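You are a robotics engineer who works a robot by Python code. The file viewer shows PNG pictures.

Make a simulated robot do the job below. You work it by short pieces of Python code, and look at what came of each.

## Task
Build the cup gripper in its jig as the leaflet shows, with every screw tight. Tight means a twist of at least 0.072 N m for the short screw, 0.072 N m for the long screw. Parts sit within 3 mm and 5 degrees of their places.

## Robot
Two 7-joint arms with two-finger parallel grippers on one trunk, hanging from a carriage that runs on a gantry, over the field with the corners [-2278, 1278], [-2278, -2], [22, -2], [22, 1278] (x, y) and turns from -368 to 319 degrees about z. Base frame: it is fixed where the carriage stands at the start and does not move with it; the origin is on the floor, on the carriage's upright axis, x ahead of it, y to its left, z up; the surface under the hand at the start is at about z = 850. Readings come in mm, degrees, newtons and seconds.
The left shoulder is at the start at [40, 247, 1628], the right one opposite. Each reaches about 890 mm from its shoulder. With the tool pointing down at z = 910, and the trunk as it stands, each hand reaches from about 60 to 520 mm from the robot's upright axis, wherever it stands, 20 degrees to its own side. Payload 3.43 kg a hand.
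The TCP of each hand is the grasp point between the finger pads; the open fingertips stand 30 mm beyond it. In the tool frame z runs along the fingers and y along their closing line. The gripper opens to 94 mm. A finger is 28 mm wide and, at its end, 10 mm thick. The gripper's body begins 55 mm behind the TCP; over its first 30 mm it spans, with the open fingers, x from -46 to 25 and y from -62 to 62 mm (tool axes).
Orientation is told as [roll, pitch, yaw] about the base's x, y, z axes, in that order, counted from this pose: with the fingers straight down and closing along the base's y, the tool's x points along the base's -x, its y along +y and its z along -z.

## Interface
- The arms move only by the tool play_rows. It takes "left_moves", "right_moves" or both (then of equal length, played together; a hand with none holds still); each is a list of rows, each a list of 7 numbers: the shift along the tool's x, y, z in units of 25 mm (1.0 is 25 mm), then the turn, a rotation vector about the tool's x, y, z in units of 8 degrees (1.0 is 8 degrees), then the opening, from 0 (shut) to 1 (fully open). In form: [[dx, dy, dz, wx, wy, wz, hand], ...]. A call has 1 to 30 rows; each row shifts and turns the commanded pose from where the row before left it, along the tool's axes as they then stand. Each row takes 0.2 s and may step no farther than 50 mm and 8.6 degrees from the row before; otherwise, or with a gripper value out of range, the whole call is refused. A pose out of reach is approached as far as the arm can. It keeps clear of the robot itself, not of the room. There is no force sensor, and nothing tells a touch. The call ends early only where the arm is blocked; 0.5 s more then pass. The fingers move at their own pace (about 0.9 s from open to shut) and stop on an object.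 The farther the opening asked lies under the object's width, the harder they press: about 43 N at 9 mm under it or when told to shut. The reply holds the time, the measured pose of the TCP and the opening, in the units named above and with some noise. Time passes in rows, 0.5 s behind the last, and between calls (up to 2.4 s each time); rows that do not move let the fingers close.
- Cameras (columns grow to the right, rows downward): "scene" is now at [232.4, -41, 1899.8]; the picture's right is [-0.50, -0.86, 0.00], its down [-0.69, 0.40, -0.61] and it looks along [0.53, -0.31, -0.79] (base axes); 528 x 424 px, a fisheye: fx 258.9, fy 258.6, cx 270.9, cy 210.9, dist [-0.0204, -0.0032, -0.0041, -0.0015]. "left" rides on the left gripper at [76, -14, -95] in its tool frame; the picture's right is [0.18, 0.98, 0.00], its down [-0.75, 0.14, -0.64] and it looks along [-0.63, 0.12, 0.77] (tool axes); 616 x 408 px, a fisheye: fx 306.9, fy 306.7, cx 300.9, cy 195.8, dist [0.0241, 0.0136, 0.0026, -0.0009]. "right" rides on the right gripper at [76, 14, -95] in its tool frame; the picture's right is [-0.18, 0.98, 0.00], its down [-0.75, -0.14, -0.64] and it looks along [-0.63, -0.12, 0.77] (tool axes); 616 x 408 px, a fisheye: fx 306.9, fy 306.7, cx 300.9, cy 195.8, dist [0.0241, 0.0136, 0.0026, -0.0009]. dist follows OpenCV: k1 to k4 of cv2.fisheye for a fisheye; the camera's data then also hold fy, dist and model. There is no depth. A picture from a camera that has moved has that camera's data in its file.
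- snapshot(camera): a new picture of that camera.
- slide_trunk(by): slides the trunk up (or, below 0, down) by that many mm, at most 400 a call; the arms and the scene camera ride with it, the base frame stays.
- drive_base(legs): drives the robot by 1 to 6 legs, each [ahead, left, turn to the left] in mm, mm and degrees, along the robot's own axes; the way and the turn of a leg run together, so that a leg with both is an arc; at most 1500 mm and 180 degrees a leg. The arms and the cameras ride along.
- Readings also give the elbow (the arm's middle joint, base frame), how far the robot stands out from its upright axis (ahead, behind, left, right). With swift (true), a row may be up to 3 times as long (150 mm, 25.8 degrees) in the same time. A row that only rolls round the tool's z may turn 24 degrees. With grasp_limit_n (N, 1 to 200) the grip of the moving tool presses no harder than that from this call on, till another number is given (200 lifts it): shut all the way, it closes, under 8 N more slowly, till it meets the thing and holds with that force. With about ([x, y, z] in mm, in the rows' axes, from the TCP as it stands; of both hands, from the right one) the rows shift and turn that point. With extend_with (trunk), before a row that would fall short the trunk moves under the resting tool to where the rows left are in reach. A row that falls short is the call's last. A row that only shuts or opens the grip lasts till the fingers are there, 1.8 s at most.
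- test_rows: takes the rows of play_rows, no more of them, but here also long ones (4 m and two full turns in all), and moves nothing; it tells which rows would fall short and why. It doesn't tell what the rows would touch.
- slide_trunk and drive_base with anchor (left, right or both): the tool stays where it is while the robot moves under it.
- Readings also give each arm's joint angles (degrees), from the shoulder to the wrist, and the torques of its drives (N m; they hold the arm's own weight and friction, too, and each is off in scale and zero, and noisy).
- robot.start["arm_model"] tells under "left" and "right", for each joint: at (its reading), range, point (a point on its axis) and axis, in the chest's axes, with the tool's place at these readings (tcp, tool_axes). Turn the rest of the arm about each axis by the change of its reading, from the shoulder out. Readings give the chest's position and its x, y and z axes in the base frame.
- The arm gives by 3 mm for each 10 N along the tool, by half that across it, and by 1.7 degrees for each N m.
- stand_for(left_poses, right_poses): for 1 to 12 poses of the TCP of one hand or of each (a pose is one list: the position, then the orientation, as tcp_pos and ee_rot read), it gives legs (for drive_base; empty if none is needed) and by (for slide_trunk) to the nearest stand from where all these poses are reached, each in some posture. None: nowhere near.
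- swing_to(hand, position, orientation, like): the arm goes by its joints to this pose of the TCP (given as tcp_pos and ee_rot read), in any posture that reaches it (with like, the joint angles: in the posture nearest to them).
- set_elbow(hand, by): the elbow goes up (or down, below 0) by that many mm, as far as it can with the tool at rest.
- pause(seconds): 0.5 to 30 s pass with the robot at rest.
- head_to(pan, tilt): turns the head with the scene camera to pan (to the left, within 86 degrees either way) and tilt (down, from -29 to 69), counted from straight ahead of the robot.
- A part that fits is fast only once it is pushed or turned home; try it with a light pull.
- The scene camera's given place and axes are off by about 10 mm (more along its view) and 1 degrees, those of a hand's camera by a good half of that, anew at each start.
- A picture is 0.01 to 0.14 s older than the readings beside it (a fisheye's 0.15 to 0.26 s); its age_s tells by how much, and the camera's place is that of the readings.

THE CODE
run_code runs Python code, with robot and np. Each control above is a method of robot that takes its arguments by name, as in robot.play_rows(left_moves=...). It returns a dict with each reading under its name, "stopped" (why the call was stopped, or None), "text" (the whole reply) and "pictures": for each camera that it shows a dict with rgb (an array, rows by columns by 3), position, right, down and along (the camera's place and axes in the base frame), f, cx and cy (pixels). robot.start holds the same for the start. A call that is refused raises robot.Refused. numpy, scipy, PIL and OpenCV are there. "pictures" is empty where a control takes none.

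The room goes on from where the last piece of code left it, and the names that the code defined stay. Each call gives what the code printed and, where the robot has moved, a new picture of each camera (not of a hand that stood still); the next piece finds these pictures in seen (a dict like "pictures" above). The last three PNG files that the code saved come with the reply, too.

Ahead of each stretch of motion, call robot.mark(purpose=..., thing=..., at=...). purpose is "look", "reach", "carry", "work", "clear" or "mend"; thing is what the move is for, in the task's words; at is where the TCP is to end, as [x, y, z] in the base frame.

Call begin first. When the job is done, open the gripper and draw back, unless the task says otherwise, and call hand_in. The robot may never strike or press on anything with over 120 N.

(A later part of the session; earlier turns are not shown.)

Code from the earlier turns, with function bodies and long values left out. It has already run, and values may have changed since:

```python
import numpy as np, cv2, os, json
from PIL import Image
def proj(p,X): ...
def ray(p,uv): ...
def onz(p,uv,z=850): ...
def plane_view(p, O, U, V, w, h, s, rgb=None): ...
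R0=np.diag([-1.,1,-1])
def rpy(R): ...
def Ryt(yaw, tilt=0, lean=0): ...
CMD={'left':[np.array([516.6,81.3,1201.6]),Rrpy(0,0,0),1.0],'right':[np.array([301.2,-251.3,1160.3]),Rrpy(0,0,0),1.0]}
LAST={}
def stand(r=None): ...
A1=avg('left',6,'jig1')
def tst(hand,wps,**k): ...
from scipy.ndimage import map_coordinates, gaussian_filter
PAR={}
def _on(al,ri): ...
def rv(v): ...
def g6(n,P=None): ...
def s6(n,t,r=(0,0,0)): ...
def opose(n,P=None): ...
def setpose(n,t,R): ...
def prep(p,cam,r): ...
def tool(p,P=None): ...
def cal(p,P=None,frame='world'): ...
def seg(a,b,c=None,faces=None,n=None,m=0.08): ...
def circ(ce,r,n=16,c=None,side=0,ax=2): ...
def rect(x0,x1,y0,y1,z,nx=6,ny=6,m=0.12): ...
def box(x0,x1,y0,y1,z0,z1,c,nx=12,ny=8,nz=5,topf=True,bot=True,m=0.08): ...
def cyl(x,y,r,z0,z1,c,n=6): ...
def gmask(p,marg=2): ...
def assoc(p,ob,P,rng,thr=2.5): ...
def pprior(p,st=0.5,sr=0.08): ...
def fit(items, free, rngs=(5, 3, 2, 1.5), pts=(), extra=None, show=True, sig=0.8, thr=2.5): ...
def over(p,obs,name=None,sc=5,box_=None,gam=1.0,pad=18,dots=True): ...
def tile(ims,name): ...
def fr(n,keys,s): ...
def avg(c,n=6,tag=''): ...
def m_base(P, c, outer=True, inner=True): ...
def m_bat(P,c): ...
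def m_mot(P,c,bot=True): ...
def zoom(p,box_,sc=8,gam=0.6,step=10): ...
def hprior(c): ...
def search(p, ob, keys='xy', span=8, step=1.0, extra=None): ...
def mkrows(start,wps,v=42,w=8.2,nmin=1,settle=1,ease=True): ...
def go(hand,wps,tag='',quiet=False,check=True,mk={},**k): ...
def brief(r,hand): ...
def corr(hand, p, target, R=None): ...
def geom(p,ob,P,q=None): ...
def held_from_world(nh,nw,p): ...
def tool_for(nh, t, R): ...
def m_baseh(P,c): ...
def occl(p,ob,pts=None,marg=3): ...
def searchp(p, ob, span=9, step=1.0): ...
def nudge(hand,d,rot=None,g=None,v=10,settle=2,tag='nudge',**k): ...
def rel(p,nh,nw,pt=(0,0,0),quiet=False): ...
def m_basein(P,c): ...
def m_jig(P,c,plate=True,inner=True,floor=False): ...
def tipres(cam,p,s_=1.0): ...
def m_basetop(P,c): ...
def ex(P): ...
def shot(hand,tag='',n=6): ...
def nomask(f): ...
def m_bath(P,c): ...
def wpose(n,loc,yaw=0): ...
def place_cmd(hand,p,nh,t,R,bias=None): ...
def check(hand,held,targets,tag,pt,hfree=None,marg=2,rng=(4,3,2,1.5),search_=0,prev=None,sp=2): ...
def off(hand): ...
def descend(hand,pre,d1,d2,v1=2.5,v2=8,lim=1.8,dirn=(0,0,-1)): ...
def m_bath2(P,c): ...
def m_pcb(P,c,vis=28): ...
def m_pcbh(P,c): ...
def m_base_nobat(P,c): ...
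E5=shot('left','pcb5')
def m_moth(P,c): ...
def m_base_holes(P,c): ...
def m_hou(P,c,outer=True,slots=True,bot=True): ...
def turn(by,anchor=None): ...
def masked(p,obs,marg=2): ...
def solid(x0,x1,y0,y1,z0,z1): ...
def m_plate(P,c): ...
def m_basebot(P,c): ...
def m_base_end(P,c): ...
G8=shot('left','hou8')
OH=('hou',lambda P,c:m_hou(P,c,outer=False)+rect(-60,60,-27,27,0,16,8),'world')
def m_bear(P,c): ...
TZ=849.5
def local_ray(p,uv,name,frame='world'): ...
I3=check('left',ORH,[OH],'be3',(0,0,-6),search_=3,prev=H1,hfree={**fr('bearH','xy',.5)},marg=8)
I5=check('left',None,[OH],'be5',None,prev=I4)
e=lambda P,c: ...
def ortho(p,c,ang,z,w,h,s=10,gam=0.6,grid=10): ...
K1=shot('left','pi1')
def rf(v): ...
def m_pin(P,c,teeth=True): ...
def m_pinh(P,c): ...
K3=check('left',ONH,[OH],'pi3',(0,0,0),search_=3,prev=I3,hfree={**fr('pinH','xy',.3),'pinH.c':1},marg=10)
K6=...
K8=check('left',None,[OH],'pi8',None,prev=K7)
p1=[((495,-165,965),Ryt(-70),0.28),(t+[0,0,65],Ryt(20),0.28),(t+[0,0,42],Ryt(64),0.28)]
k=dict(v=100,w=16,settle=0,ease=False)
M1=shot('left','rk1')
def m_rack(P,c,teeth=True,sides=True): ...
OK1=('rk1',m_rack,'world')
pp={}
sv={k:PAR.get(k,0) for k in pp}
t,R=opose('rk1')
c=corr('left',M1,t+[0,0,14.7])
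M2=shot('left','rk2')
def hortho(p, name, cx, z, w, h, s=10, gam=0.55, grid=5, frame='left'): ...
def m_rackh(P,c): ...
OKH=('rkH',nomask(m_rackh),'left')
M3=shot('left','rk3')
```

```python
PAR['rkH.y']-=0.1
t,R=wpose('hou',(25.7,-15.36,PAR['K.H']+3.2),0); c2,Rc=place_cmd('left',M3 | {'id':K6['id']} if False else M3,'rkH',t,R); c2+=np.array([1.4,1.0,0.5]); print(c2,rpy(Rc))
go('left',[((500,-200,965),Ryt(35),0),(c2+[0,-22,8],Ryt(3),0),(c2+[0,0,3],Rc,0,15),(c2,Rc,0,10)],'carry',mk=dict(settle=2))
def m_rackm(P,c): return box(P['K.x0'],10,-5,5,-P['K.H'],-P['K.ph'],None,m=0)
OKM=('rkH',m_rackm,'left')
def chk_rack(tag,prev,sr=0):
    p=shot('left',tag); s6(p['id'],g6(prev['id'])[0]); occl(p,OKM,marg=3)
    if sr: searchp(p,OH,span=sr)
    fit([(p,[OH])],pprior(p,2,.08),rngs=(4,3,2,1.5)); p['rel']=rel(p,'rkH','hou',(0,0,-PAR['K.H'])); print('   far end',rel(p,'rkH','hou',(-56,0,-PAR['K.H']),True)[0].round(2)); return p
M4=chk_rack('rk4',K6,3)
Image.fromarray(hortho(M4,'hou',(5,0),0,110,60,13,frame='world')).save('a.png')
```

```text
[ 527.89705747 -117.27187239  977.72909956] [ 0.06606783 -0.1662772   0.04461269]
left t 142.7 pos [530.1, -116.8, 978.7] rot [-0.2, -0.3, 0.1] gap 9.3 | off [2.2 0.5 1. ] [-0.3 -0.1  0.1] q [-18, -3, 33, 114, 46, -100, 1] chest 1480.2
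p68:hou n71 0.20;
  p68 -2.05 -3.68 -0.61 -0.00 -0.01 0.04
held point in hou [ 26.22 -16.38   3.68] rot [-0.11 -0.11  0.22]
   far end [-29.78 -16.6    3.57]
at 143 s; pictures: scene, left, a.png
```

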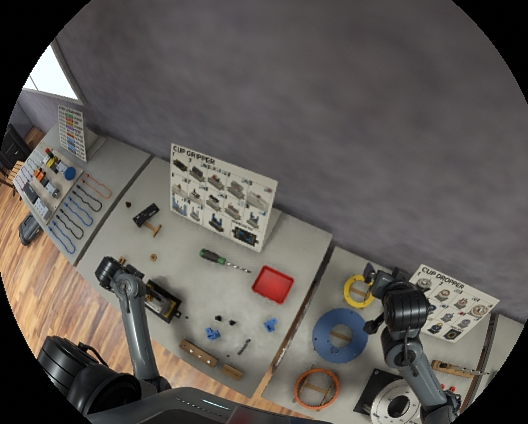

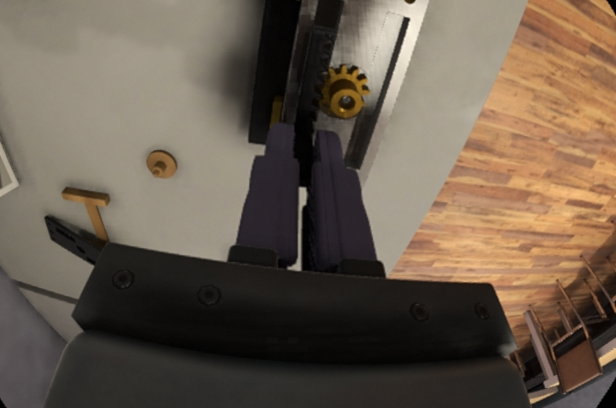

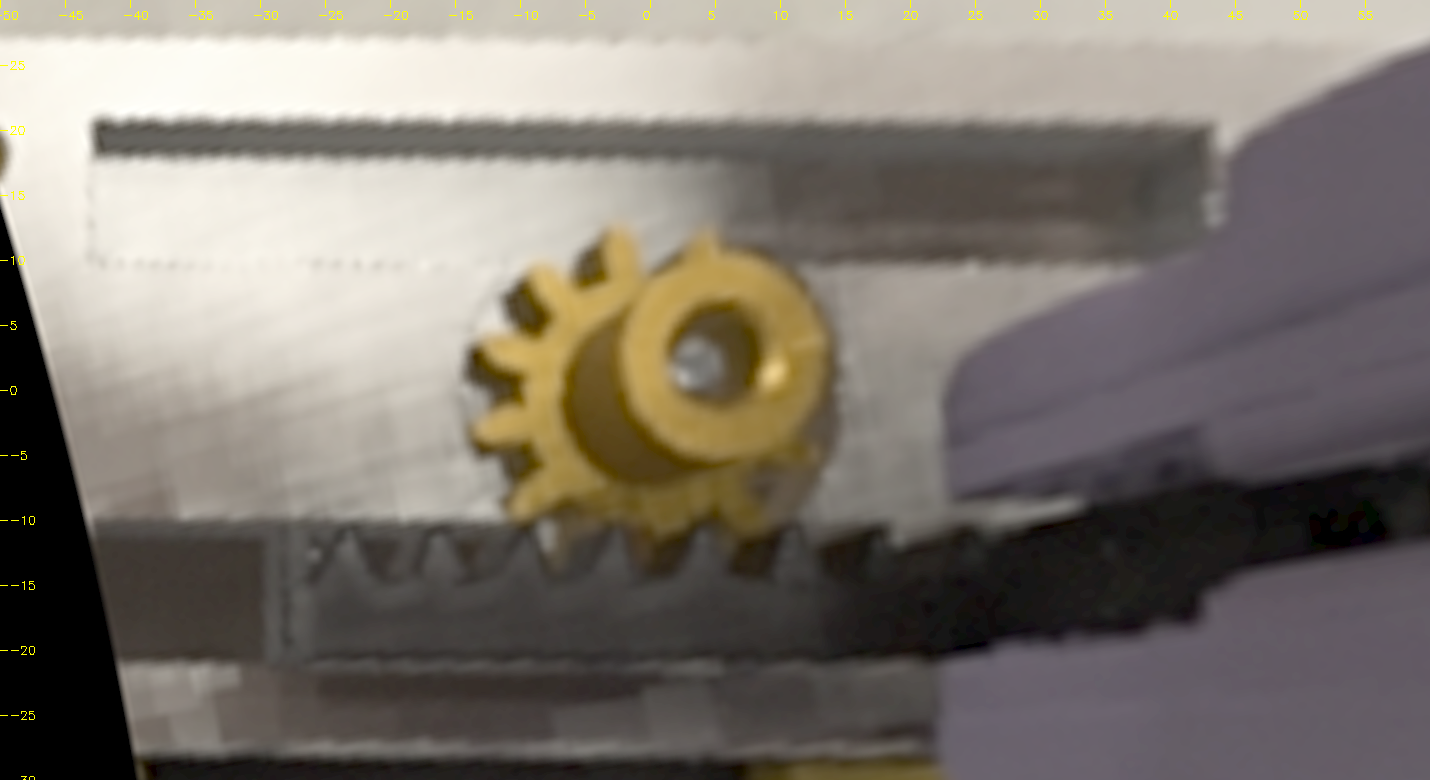

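```python
nudge('left',(-0.3,1.05,-2.0),(0,0,-0.15),settle=1)
M5=chk_rack('rk5',M4); d=M5['rel'][0]
ok=descend('left',(0.6*(25.9-d[0]),0.7*(-15.36-d[1]),0),5.5,0,v1=2)
M6=chk_rack('rk6',M5)
```

```text
left t 143.2 pos [528.3, -117.6, 976.9] rot [-0.2, -0.2, 0.1] gap 9.3 | off [ 0.7 -1.4  1.2] [-0.3 -0.   0.2] q [-18, -3, 33, 114, 46, -100, 0] chest 1480.2
p69:hou n72 0.25;
  p69 -0.66 -2.22 1.12 0.00 -0.01 0.04
held point in hou [ 25.91 -15.73   3.1 ] rot [-0.08 -0.04  0.21]
   far end [-30.09 -15.94   3.05]
left t 144.5 pos [528.7, -117.0, 970.8] rot [-0.2, -0.2, 0.2] gap 9.3 | off [ 1.1 -1.   0.6] [-0.3 -0.   0.3] q [-17, -4, 34, 113, 46, -99, -1] chest 1480.2
  tau [1.39, 4.58, 0.42, 8.89, 0.19, 0.16, -0.06]
p70:hou n69 0.27;
  p70 -0.98 -1.81 -1.27 -0.00 -0.01 0.04
held point in hou [ 26.55 -14.49  -5.  ] rot [-0.09 -0.05  0.27]
   far end [-29.45 -14.76  -5.04]
at 144 s; pictures: scene, left
```

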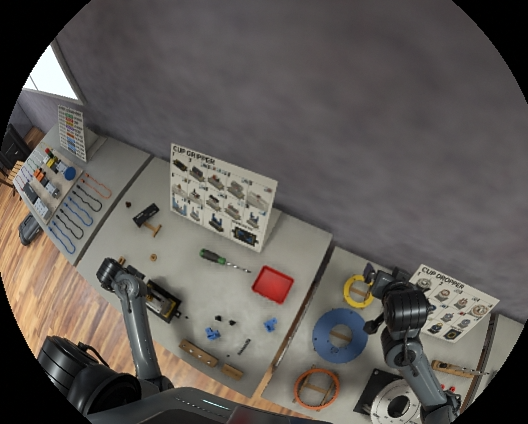

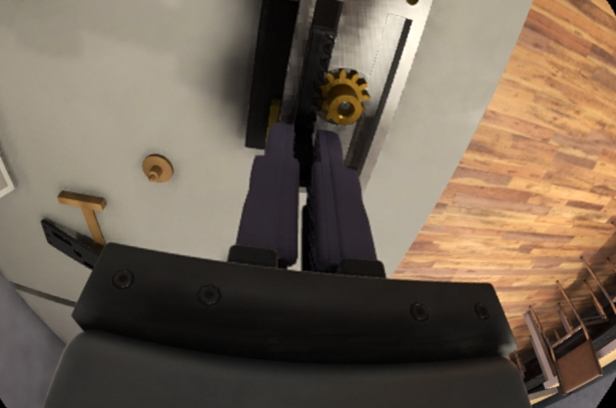

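```python
c=CMD['left'][0]
go('left',[(c+[-0.2,-0.3,-4],None,None,2.5),(c+[-2.2,-0.3,-5],None,None,1.2),(c+[-2.2,-0.3,-7.5],None,None,2.5)],mk=dict(settle=1,ease=False),check=False); print(LAST['left_joint torques'])
M7=chk_rack('rk7',M6)
Image.fromarray(hortho(M7,'hou',(0,0),0,100,56,13,frame='world')).save('a.png')
```

```text
left t 145.7 pos [526.7, -116.9, 967.4] rot [-0.2, -0.2, 0.2] gap 9.3 | off [ 1.3 -0.6  4.7] [-0.3 -0.   0.3] q [-17, -5, 34, 112, 46, -98, -1] chest 1480.4
[0.32, 2.75, -0.87, 6.44, 0.22, 0.11, -0.02]
p71:hou n75 0.31;
  p71 -0.55 -1.93 -1.53 -0.00 -0.02 0.04
held point in hou [ 24.91 -14.75  -8.62] rot [-0.15 -0.06  0.29]
   far end [-31.08 -15.03  -8.68]
at 146 s; pictures: scene, left, a.png
```

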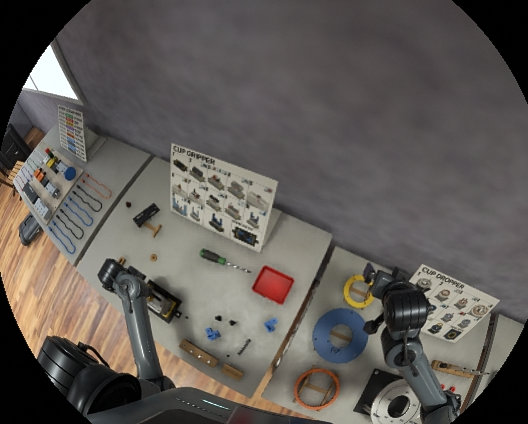

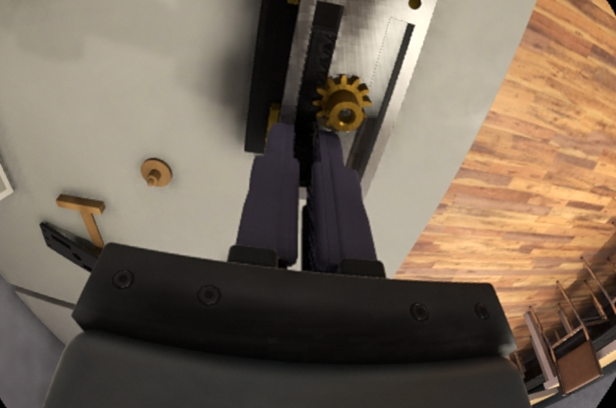

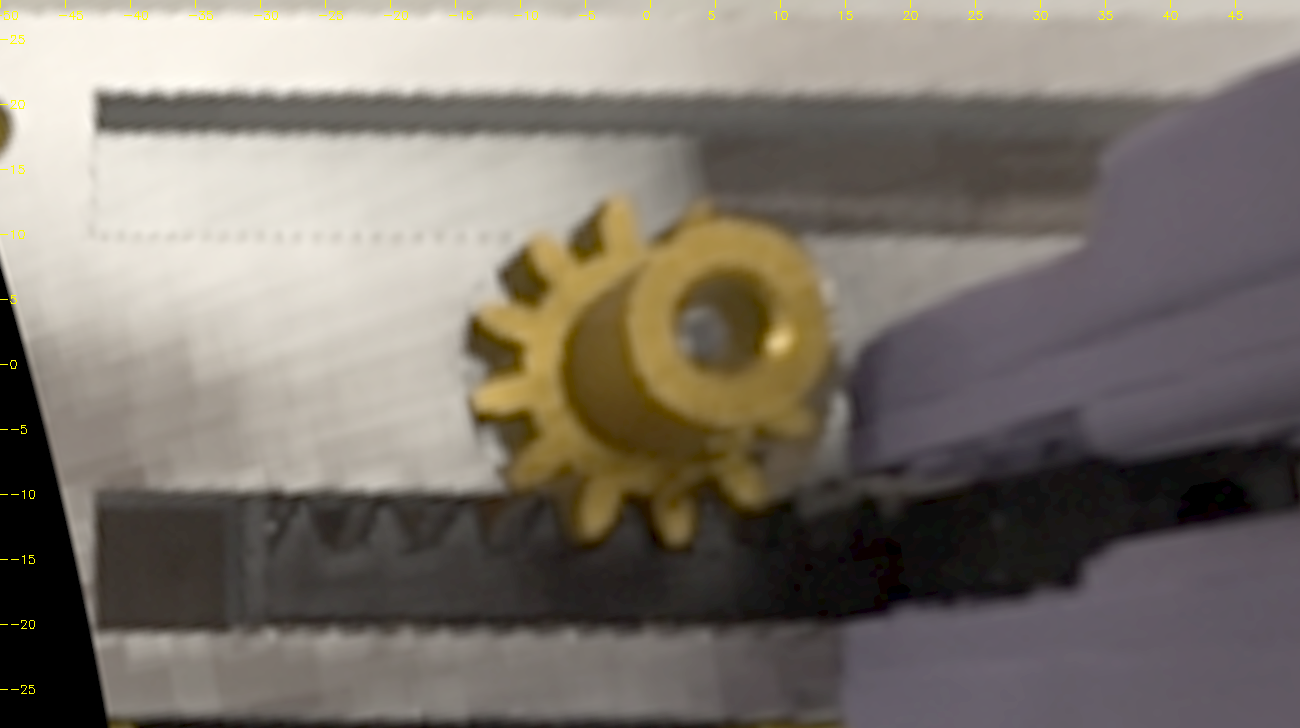

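```python
c=CMD['left'][0]
go('left',[(c+[0,-0.2,3.8],None,None,4),(c+[-1.6,-0.2,3.8],None,None,0.8)],mk=dict(settle=1,ease=False),check=False); print(LAST['left_joint torques'])
M8=chk_rack('rk8',M7)
def pin_phase(p):
    q=cal(p);t,R=opose('hou');a=np.radians(np.arange(0,360,1.));I=p['rgb'].astype(float);Y=I[...,0]-I[...,2];o=[]
    for r_ in(11,11.6,12.2):
        uv=proj(q,t+np.c_[r_*np.cos(a),r_*np.sin(a),0*a]@R.T);o.append(map_coordinates(Y,[uv[:,1],uv[:,0]],order=1))
    o=np.mean(o,0);cd=R.T@(q['position']-t);m=np.cos(a-np.arctan2(cd[1],cd[0]))>0.0
    z=np.sum((o[m]-o[m].mean())*np.exp(1j*12*a[m]));return np.degrees(np.angle(z))/12
print([round(pin_phase(p),1) for p in(K8,M4,M5,M6,M7,M8)])
```

```text
left t 146.6 pos [524.1, -118.0, 968.1] rot [-0.2, -0.2, 0.1] gap 9.3 | off [ 0.3 -1.5  1.6] [-0.3 -0.   0.2] q [-17, -5, 33, 113, 46, -98, 0] chest 1480.2
[1.98, 3.86, -0.09, 8.71, 0.18, 0.12, -0.09]
p72:hou n68 0.30;
  p72 -0.21 -0.99 -2.28 -0.01 -0.01 0.03
held point in hou [ 22.7  -14.85  -9.09] rot [-0.09 -0.08  0.21]
   far end [-33.3  -15.06  -9.17]
[np.float64(10.1), np.float64(13.2), np.float64(13.3), np.float64(12.6), np.float64(11.5), np.float64(4.0)]
at 147 s; pictures: scene, left
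```

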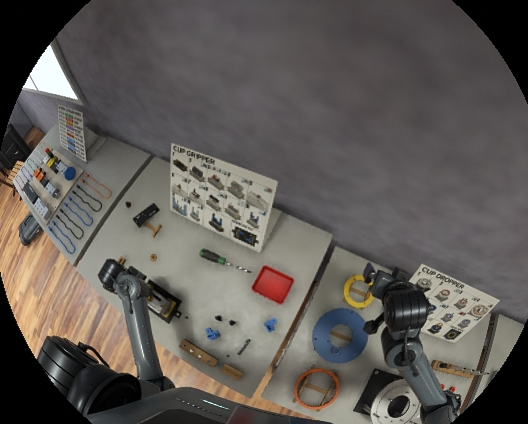

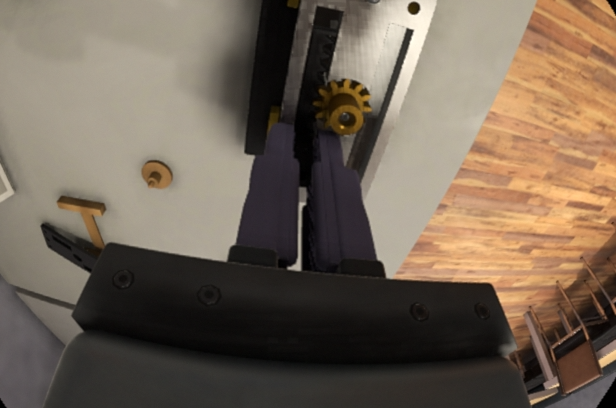

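```python
c=CMD['left'][0]
go('left',[(c+[-0.6,-0.2,0],None,None,0.6),(c+[-0.6,-0.2,0],None,None),(c+[1.5,-0.3,-0.8],None,None,1.1)],mk=dict(settle=1,ease=False),check=False)
M9=chk_rack('rk9',M8); print(pin_phase(M9))
```

```text
left t 148.1 pos [526.0, -117.9, 966.3] rot [-0.2, -0.2, 0.2] gap 9.3 | off [ 0.7 -1.1  0.6] [-0.3 -0.   0.3] q [-17, -4, 34, 112, 46, -98, -1] chest 1480.2
p73:hou n70 0.31;
  p73 -1.85 -1.18 -2.12 -0.00 -0.01 0.03
held point in hou [ 22.71 -14.66  -9.34] rot [-0.05 -0.05  0.25]
   far end [-33.29 -14.91  -9.39]
0.7945839225105299
at 148 s; pictures: scene
```

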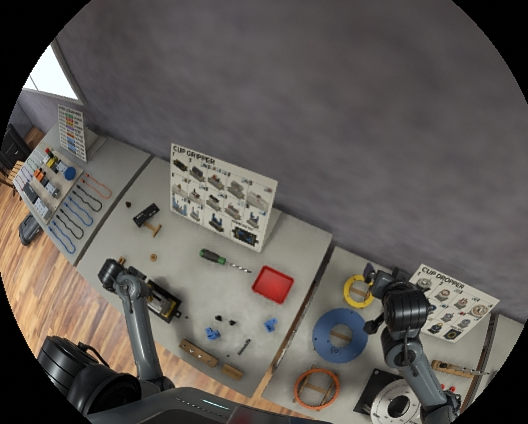

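```python
Image.fromarray(np.vstack([hortho(p,'hou',(-20,-14),0,70,22,18,frame='world',gam=.5) for p in(M8,M9)])).save('a.png')
over(M9,[OH],'b.png',sc=4,box_=(270,0,440,200),gam=.7);
```

```text
at 148 s; pictures: a.png, b.png
```

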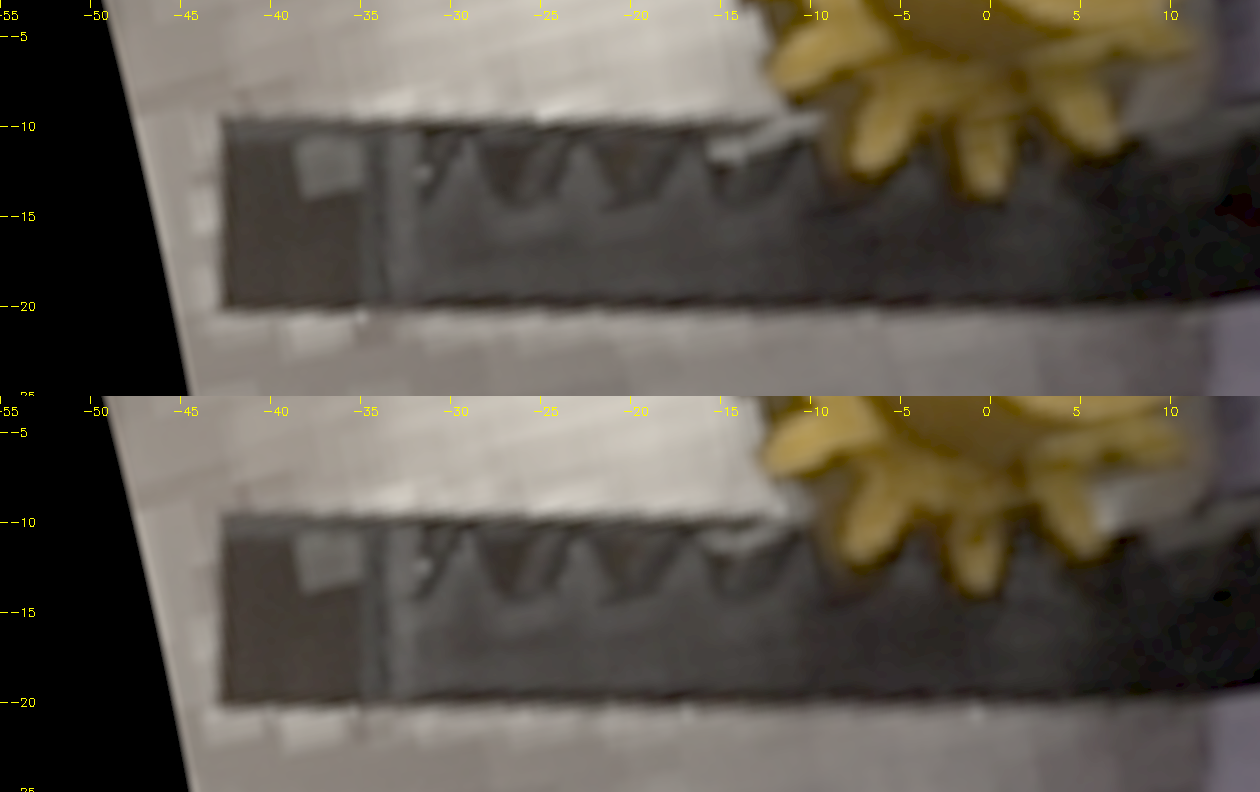

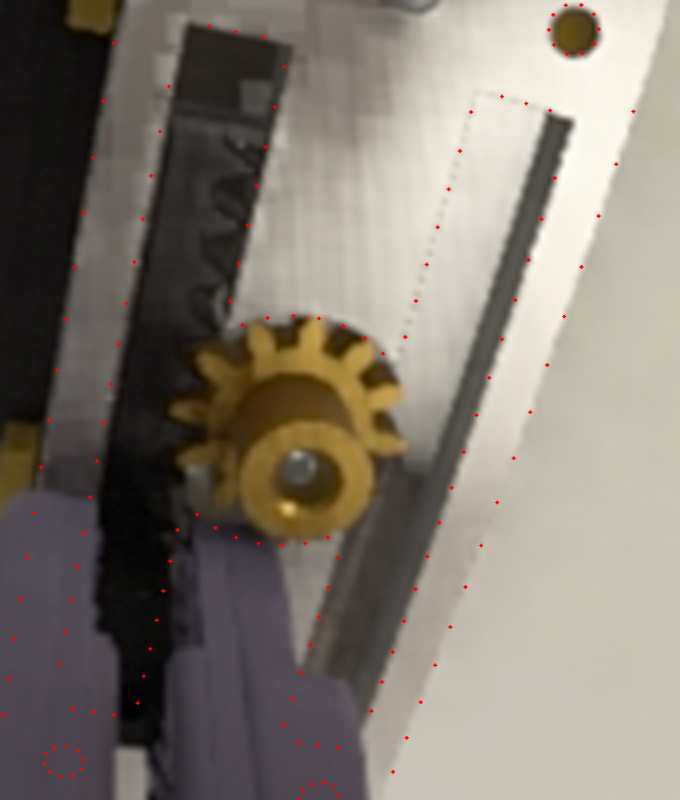

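```python
nudge('left',(1.3,-0.2,0),v=0.7,settle=1)
Ma=chk_rack('rk10',M9); print(pin_phase(Ma))
c=CMD['left'][0]
robot.mark(purpose='clear',thing='rack',at=[520,-117,1000])
go('left',[(None,None,0.2),(c+[0,0,30],None,0.22,18)],mk=dict(settle=2),check=False)
Mb=check('left',None,[OH],'rk11',None,prev=Ma); print(pin_phase(Mb))
s6('rackA',(24,-15.3,PAR['K.H']-9.3),(0,0,0))
def m_post(P,c): return [circ((0,0,0),P['K.hr'],12)]+rect(-P['K.px'],P['K.px'],-P['K.w'],P['K.w'],0,4,3,.2)
OKA=('rackA',m_post,'hou'); fit([(Mb,[OKA])],{**fr('rackA','xy',2)},rngs=(3,2,1.5))
over(Mb,[OKA,OH],'b.png',sc=5,box_=(260,0,420,190),gam=.6);
```

```text
left t 149.0 pos [527.8, -118.1, 966.8] rot [0.0, -0.1, 0.1] gap 9.3 | off [ 1.2 -1.1  1.1] [-0.1  0.1  0.2] q [-17, -4, 34, 112, 46, -98, -1] chest 1480.3
p74:hou n72 0.33;
  p74 -2.07 -1.88 -2.33 -0.01 -0.01 0.03
held point in hou [ 24.   -15.2   -9.52] rot [0.03 0.04 0.19]
   far end [-32.   -15.39  -9.49]
0.9890771451592485
left t 151.2 pos [527.6, -118.1, 997.3] rot [0.0, -0.2, 0.2] gap 20.5 | off [ 1.  -1.1  1.6] [-0.1 -0.   0.3] q [-20, -1, 31, 117, 46, -103, 4] chest 1480.2
p75:hou n113 0.25;
  p75 -1.09 -2.00 -1.36 -0.01 -0.02 0.05
2.2547468114097646
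p75:rackA n12 0.35;
  rackA x=23.95(1.29) y=-15.76(0.17)
at 151 s; pictures: scene, left, b.png
```

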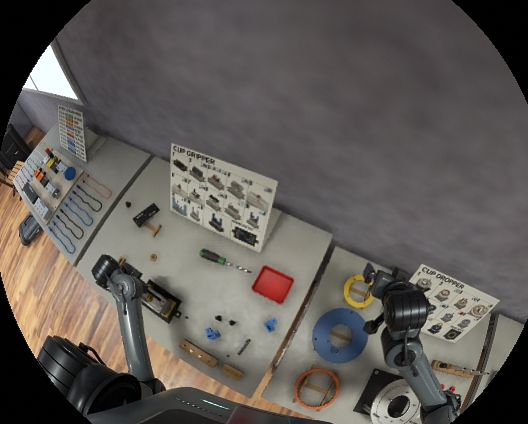

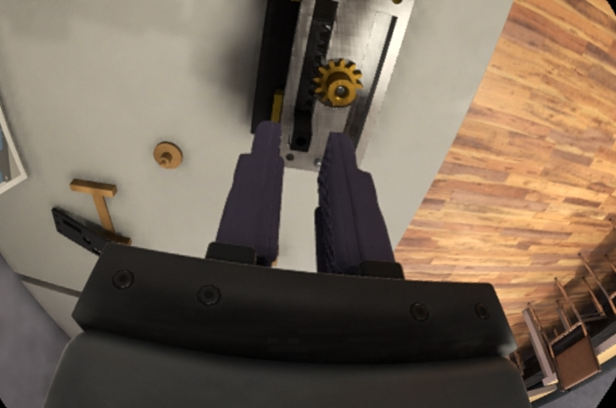

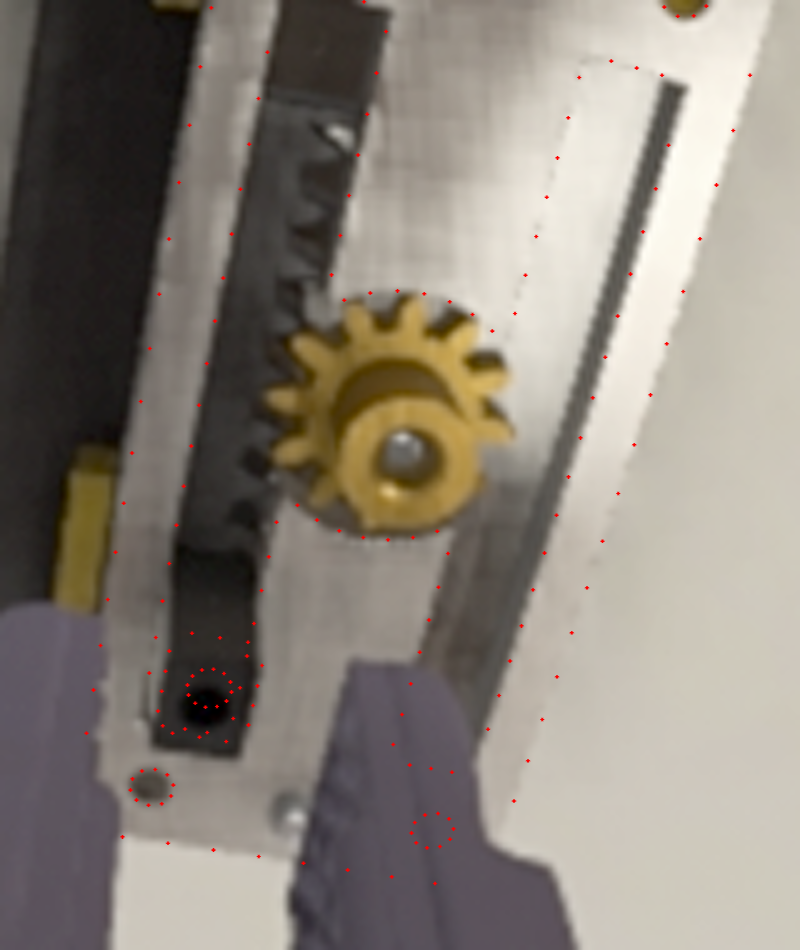

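```python
Image.fromarray(np.vstack([hortho(Mb,'hou',(0,-14),z,96,24,15,frame='world',gam=.4) for z in(-0.7,23.5)])).save('a.png')
```

```text
at 151 s; pictures: a.png
```

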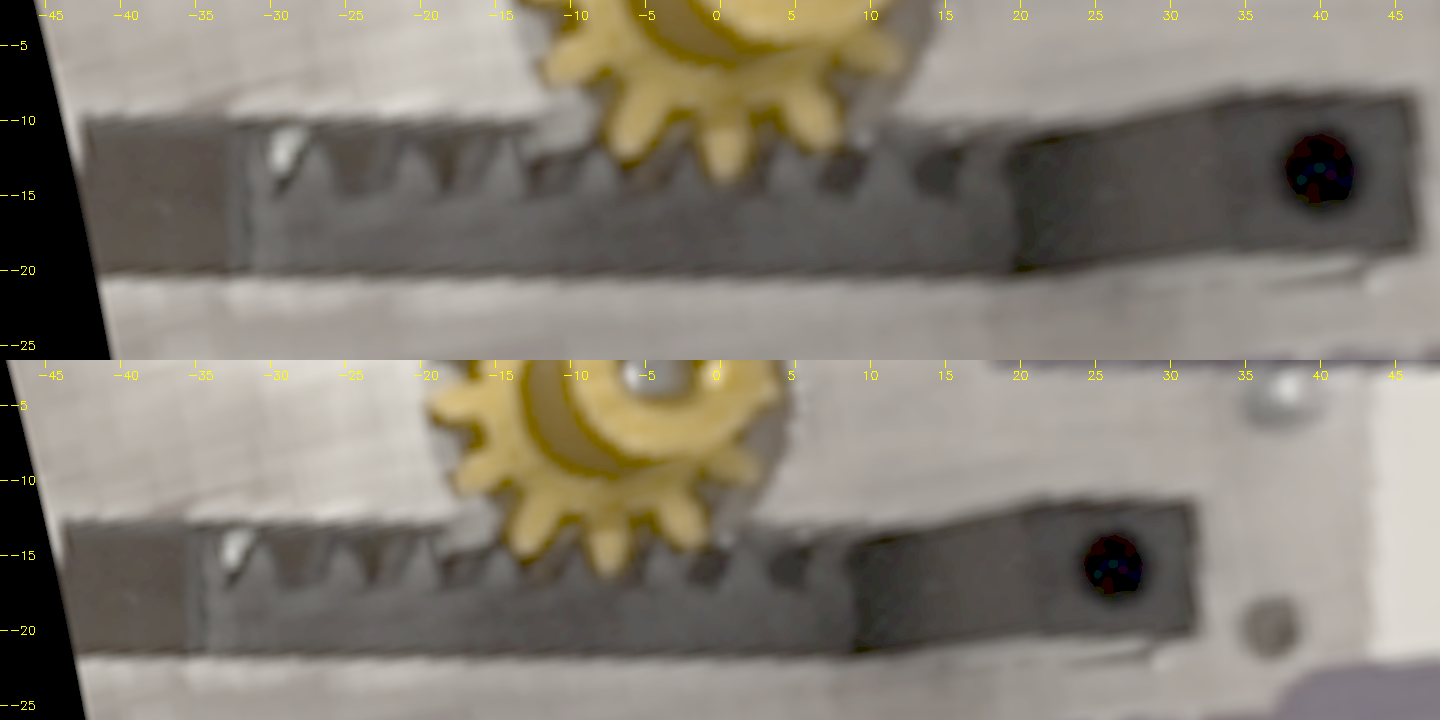

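```python
robot.mark(purpose='reach',thing='rack',at=[149,-146,897])
p1=[((420,-160,988),Ryt(-45),0.28),((260,-190,985),Ryt(-90),0.28),((155,-146,965),Ryt(-100),0.28),((149,-146,930),Ryt(-100),0.28)]
print(tst('left',p1,**k)); print(tst('left',p1+[((149,-146,895),None,0),((149,-146,980),None,0),((350,-160,990),Ryt(-140),0),((477,-88,980),Ryt(-180),0),((477,-88,960),Ryt(-180),0)],**k))
for p in (K3,K8,I5): print(onz(cal(p),(35,200) if p is K3 else (40,195) if p is K8 else (8,160),858).round(0))
tile([zoom(K8,(10,150,130,310),6,.7),zoom(K1,(0,0,140,230),4,.7)],'a.png')
```

```text
(9, 'every row is in reach')
(18, "left hand would fall short: row 17, 18 (row 17: the arm would meet the robot's body; short by 5.0 mm and 1.0 degrees; another posture of the arm reaches the last pose)")
[ 164. -102.  858.]
[ 168. -101.  858.]
[167. -99. 858.]
at 151 s; pictures: scene, a.png
```

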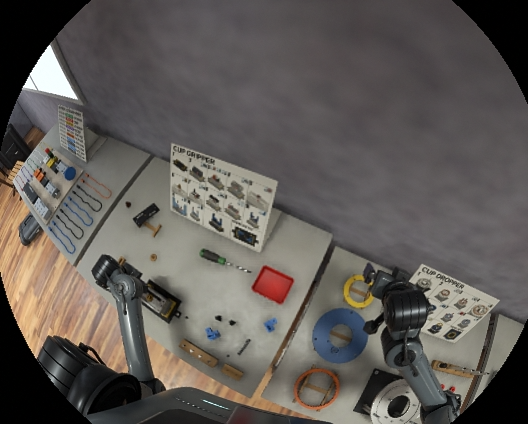

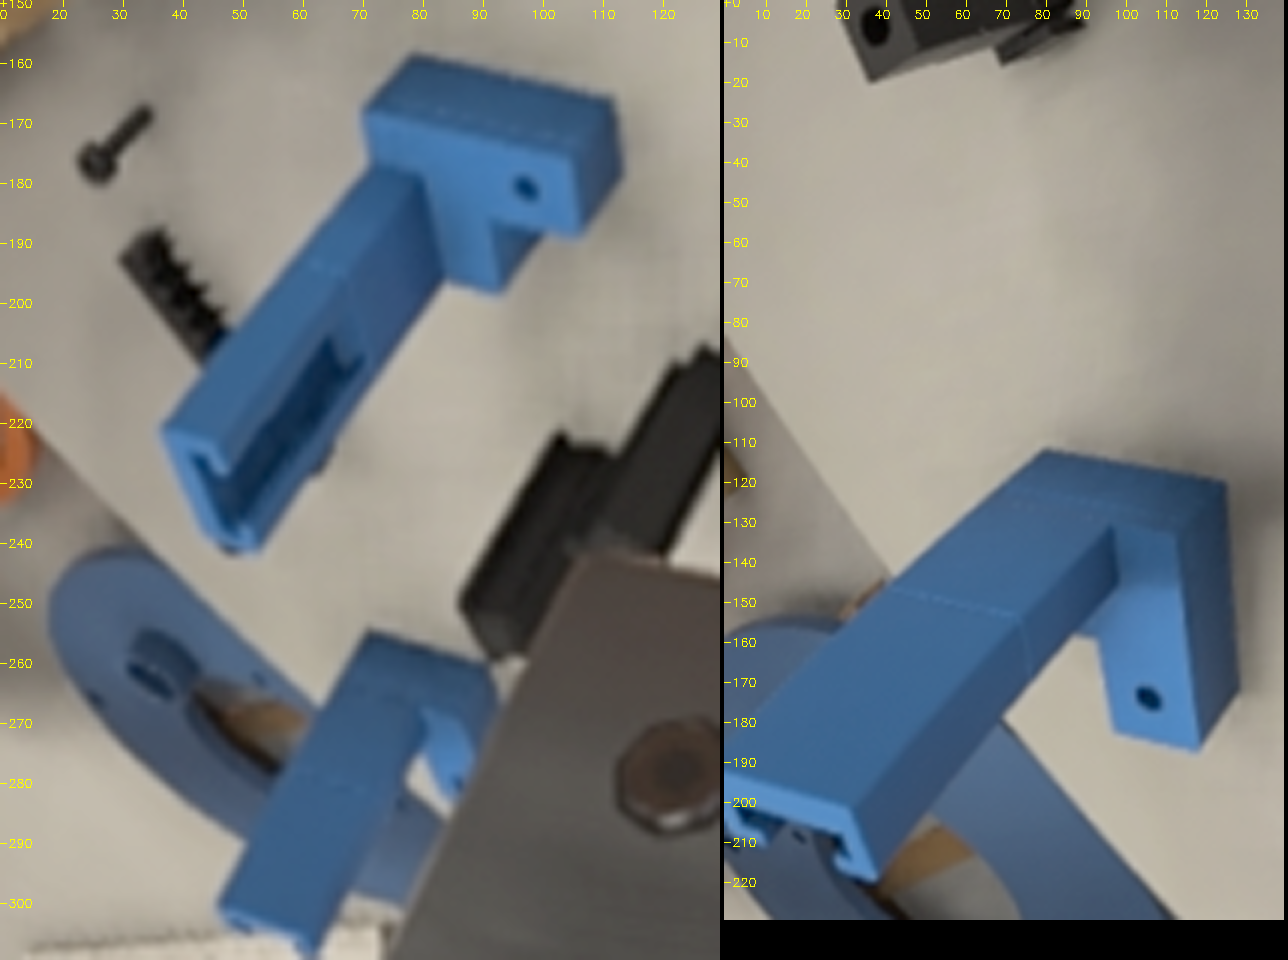

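```python
tile([zoom(I3,(0,130,110,300),5,.7),zoom(I5,(0,120,110,290),5,.7),zoom(M1,(455,120,616,330),4,.7)],'a.png')
```

```text
at 151 s; pictures: a.png
```

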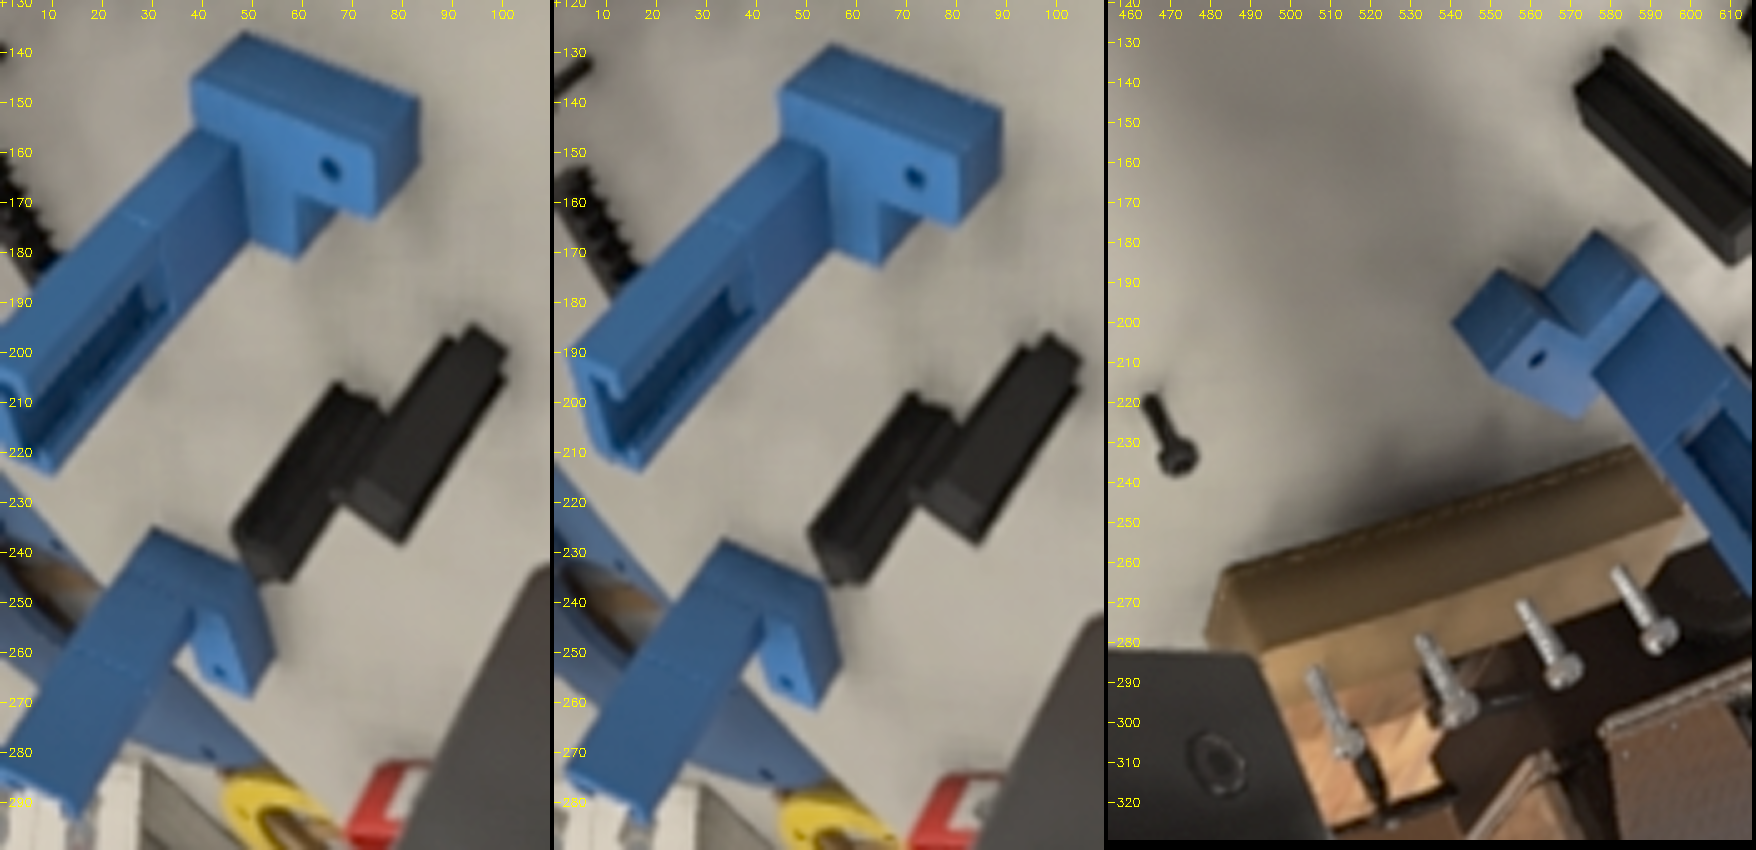

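```python
def vert(p,ub,ut,z=None):
    q=cal(p);B=onz(q,ub,TZ if z is None else z);d=ray(q,ut);k=(B[:2]-q['position'][:2])@d[:2]/(d[:2]@d[:2]);T=q['position']+k*d;return B.round(1),T.round(1)
print('jaw2',vert(K8,(71,255),(46,301)),vert(I5,(33.5,227),(2,277)))
print('jaw1 foot',vert(K8,(78.5,158.5),(70,167)),vert(I5,(55,128),(44.5,138)))
print('jaw1 top',vert(K8,(71.5,177),(36.5,221),TZ+18),vert(I5,(45,149),(2.5,192),TZ+18))
print('pad1',vert(I5,(98,186),(77,217)),vert(M1,(579,131),(616,162)),'pad2',vert(I5,(71,198),(50,226)))
print('screw1',vert(M1,(465.5,219),(471.5,233.5)),'screw2',vert(K8,(34,168),(25.5,176.5)))
print('long',vert(M1,(506,287),(514,306),TZ+30),'block',vert(M1,(483.5,261),(492,284)))
```

```text
jaw2 (array([ 101.9, -208.9,  849.5]), array([ 102.1, -209.2,  932.4])) (array([ 102.9, -206.4,  849.5]), array([ 104.2, -209.3,  936.6]))
jaw1 foot (array([260.4, -87.8, 849.5]), array([260.2, -87.2, 865.8])) (array([259.7, -86.7, 849.5]), array([259.8, -87.3, 867.8]))
jaw1 top (array([254. , -97. , 867.5]), array([254. , -97. , 932.9])) (array([251.3, -98.1, 867.5]), array([251.3, -98.1, 933.2]))
pad1 (array([ 271.7, -162.6,  849.5]), array([ 272.1, -163.3,  897. ])) (array([ 270. , -180.4,  849.5]), array([ 269.7, -180.8,  892.8])) pad2 (array([ 219.5, -171.2,  849.5]), array([ 219.4, -170.8,  896.1]))
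screw1 (array([ 371.1, -114. ,  849.5]), array([ 372.1, -113.6,  865.7])) screw2 (array([183.7, -70.6, 849.5]), array([183.7, -70.4, 866.4]))
long (array([326.4, -31. , 879.5]), array([326.8, -30.8, 901.9])) block (array([342.2, -42.6, 849.5]), array([343.9, -41.9, 877.4]))
at 151 s; pictures: none, as the robot has not moved
```

```python
p1=[((420,-160,992),Ryt(-45),0.28),((250,-160,990),Ryt(-92),0.28),((160,-148,975),Ryt(-100),0.28),((152,-146,928),Ryt(-100),0.28)]
go('left',p1,mk=dict(settle=2))
N1=shot('left','rk2a')
PAR.update({'K.px':5.6})
X=onz(cal(N1),(300,145),TZ+PAR['K.H'])
zoom_=zoom(N1,(250,0,360,180),5,.6); tile([zoom_],'a.png')
```

```text
left t 155.3 pos [152.3, -147.2, 927.2] rot [0.1, 0.0, -99.9] gap 26.5 | off [ 0.3 -1.2 -0.8] [-0.  -0.1  0.1] q [-23, 24, -46, 118, 9, -85, 20] chest 1480.2
at 155 s; pictures: scene, left, a.png
```

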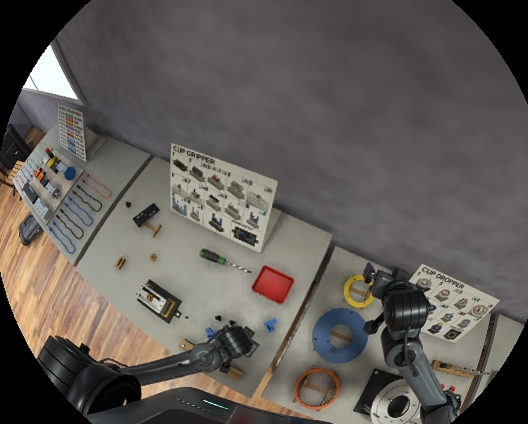

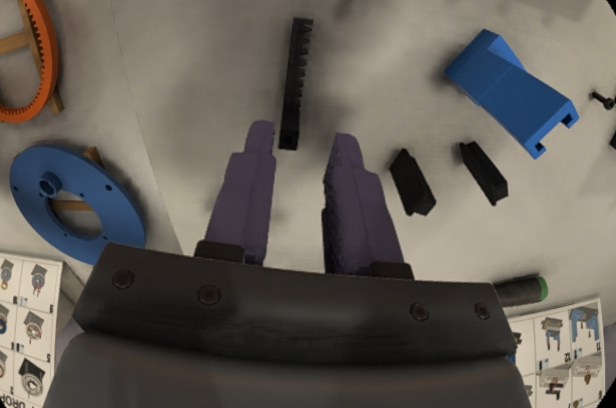

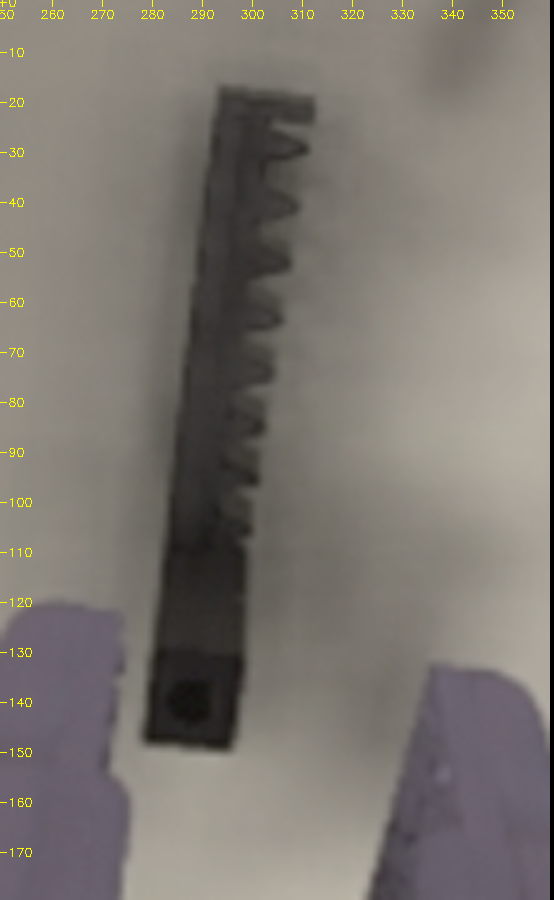

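```python
q=cal(N1);X=onz(q,(287.6,139.8),TZ+PAR['K.H']);Y=onz(q,(303,17.8),TZ);print(X,Y,np.linalg.norm((X-Y)[:2]))
s6('rk2',X,(0,0,np.degrees(np.arctan2(*(X-Y)[1::-1]))));OK2=('rk2',lambda P,c:m_rack(P,c,teeth=False),'world')
fit([(N1,[OK2])],{**fr('rk2','xyc',2),'K.x0':1,'K.px':.3},rngs=(2,1.5))
Image.fromarray(hortho(N1,'rk2',(-22,0),-PAR['K.ph'],84,20,15,frame='world',gam=.45)).save('a.png')
t,R=opose('rk2'); c=corr('left',N1,t+[0,0,14.7])
go('left',[(c,Ryt(PAR['rk2.c']),0.24,18),(None,None,0.0)],'grip',mk=dict(settle=1),check=False)
N2=shot('left','rk2b'); held_from_world('rkH','rk2',N2); print(g6('rkH'))
fit([(N2,[OKH])],{**fr('rkH','xy',1),'rkH.z':.3,'rkH.c':1,'rkH.b':.3},rngs=(2.5,1.5))
Image.fromarray(hortho(N2,'rkH',(-22,0),-PAR['K.ph'],84,20,15,gam=.45)).save('b.png')
```

```text
[ 145.83912252 -148.42772939  882.3047868 ] [153.50846551 -91.75622609 849.5       ] 57.188094114869884
p76:rk2 n56 0.19;
  rk2 x=146.04(0.12) y=-148.42(0.28) c=-96.86(0.25)
  K x0=-57.23(0.35) px=5.73(0.23)
left t 157.2 pos [147.3, -148.7, 898.2] rot [0.5, -0.3, -96.6] gap 9.5 | off [ 1.3 -2.1  0.6] [-0.4 -0.5  0.3] q [-21, 24, -48, 112, 11, -81, 23] chest 1480.2
(array([ -0.77669857,  -0.98029557, -16.13296989]), array([-0.43123315,  0.2965771 , -0.30559309]))
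p77:rkH n27 0.24;
  rkH x=-0.41(0.21) y=-0.05(0.27) z=-16.07(0.29) c=-0.56(0.39) b=0.32(0.30)
at 157 s; pictures: scene, left, a.png, b.png
```

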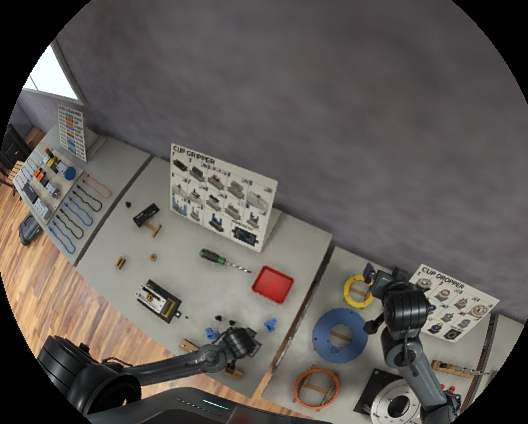

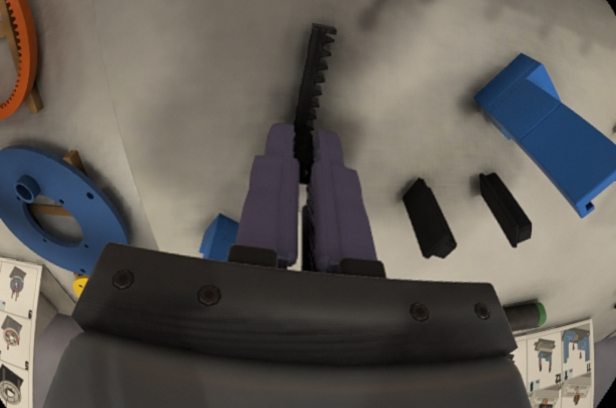

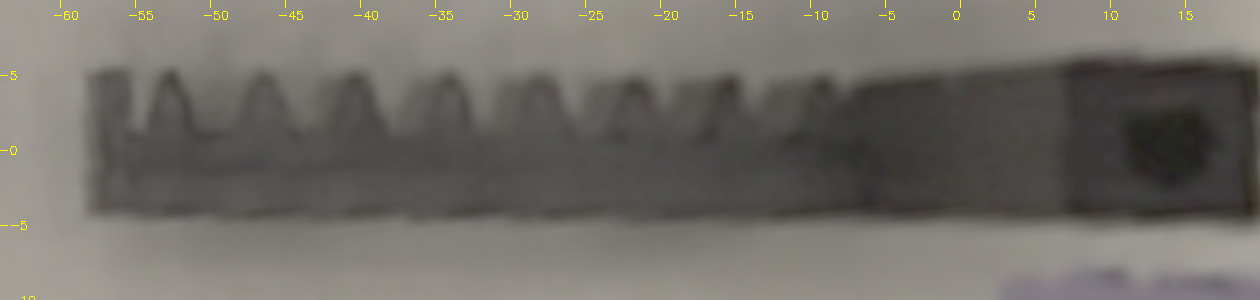

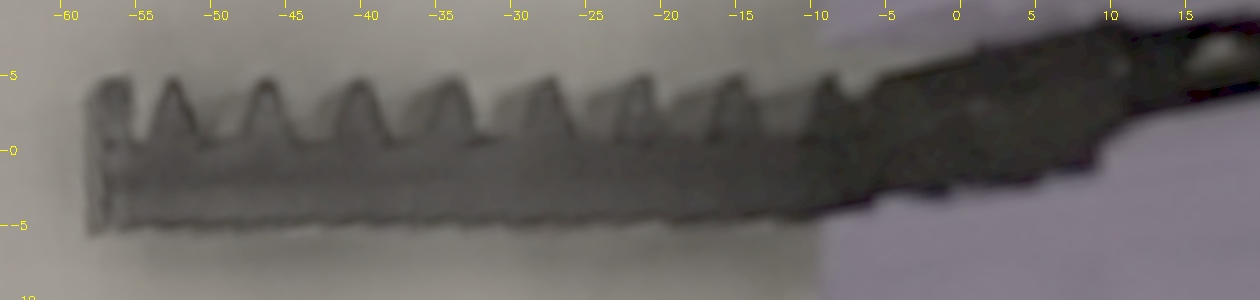

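```python
t,R=wpose('hou',(-24.6,15.3,PAR['K.H']+3.5),180); tt,RT=tool_for('rkH',t,R)
robot.mark(purpose='carry',thing='rack',at=[float(tt[0]),float(tt[1]),float(tt[2]-13)])
c=CMD['left'][0]
go('left',[(c+[0,0,45],None,0),(c+[25,-5,102],None,0)],'carry',mk=dict(settle=0))
r=turn(17)
c2=tt+np.array([1.0,1.0,0.5])
go('left',[((340,-100,1003),Ryt(-135),0),(c2+[-12,14,20],Ryt(-175),0),(c2+[0,2,6],RT,0,15),(c2,RT,0,10)],'carry',mk=dict(settle=2))
N3=chk_rack('rk2c',K6,4); print(pin_phase(N3))
Image.fromarray(hortho(N3,'hou',(0,0),0,116,60,12,frame='world')).save('a.png')
```

```text
left t 158.6 pos [170.9, -153.1, 1001.0] rot [0.1, -0.2, -96.8] gap 9.5 | off [-0.1 -1.5  1.4] [-0.2 -0.1  0.1] q [-24, 27, -44, 131, 12, -96, 20] chest 1480.2
stand [  20.9    1.5  -61.7 1480.2] None None
left t 163.9 pos [478.0, -88.2, 981.5] rot [0.2, -0.4, -179.4] gap 9.5 | off [ 1.3 -0.6  1.1] [ 0.2  0.1 -0.1] q [-16, -11, 27, 117, -9, -99, -137] chest 1480.2
p78:hou n80 0.26;
  p78 -0.60 -2.24 -1.58 -0.00 0.01 0.03
held point in hou [-24.42  13.35   3.76] rot [  -0.23    0.29 -179.99]
   far end [31.58 13.35  3.62]
4.110275599301897
at 164 s; pictures: scene, right, left, a.png
```

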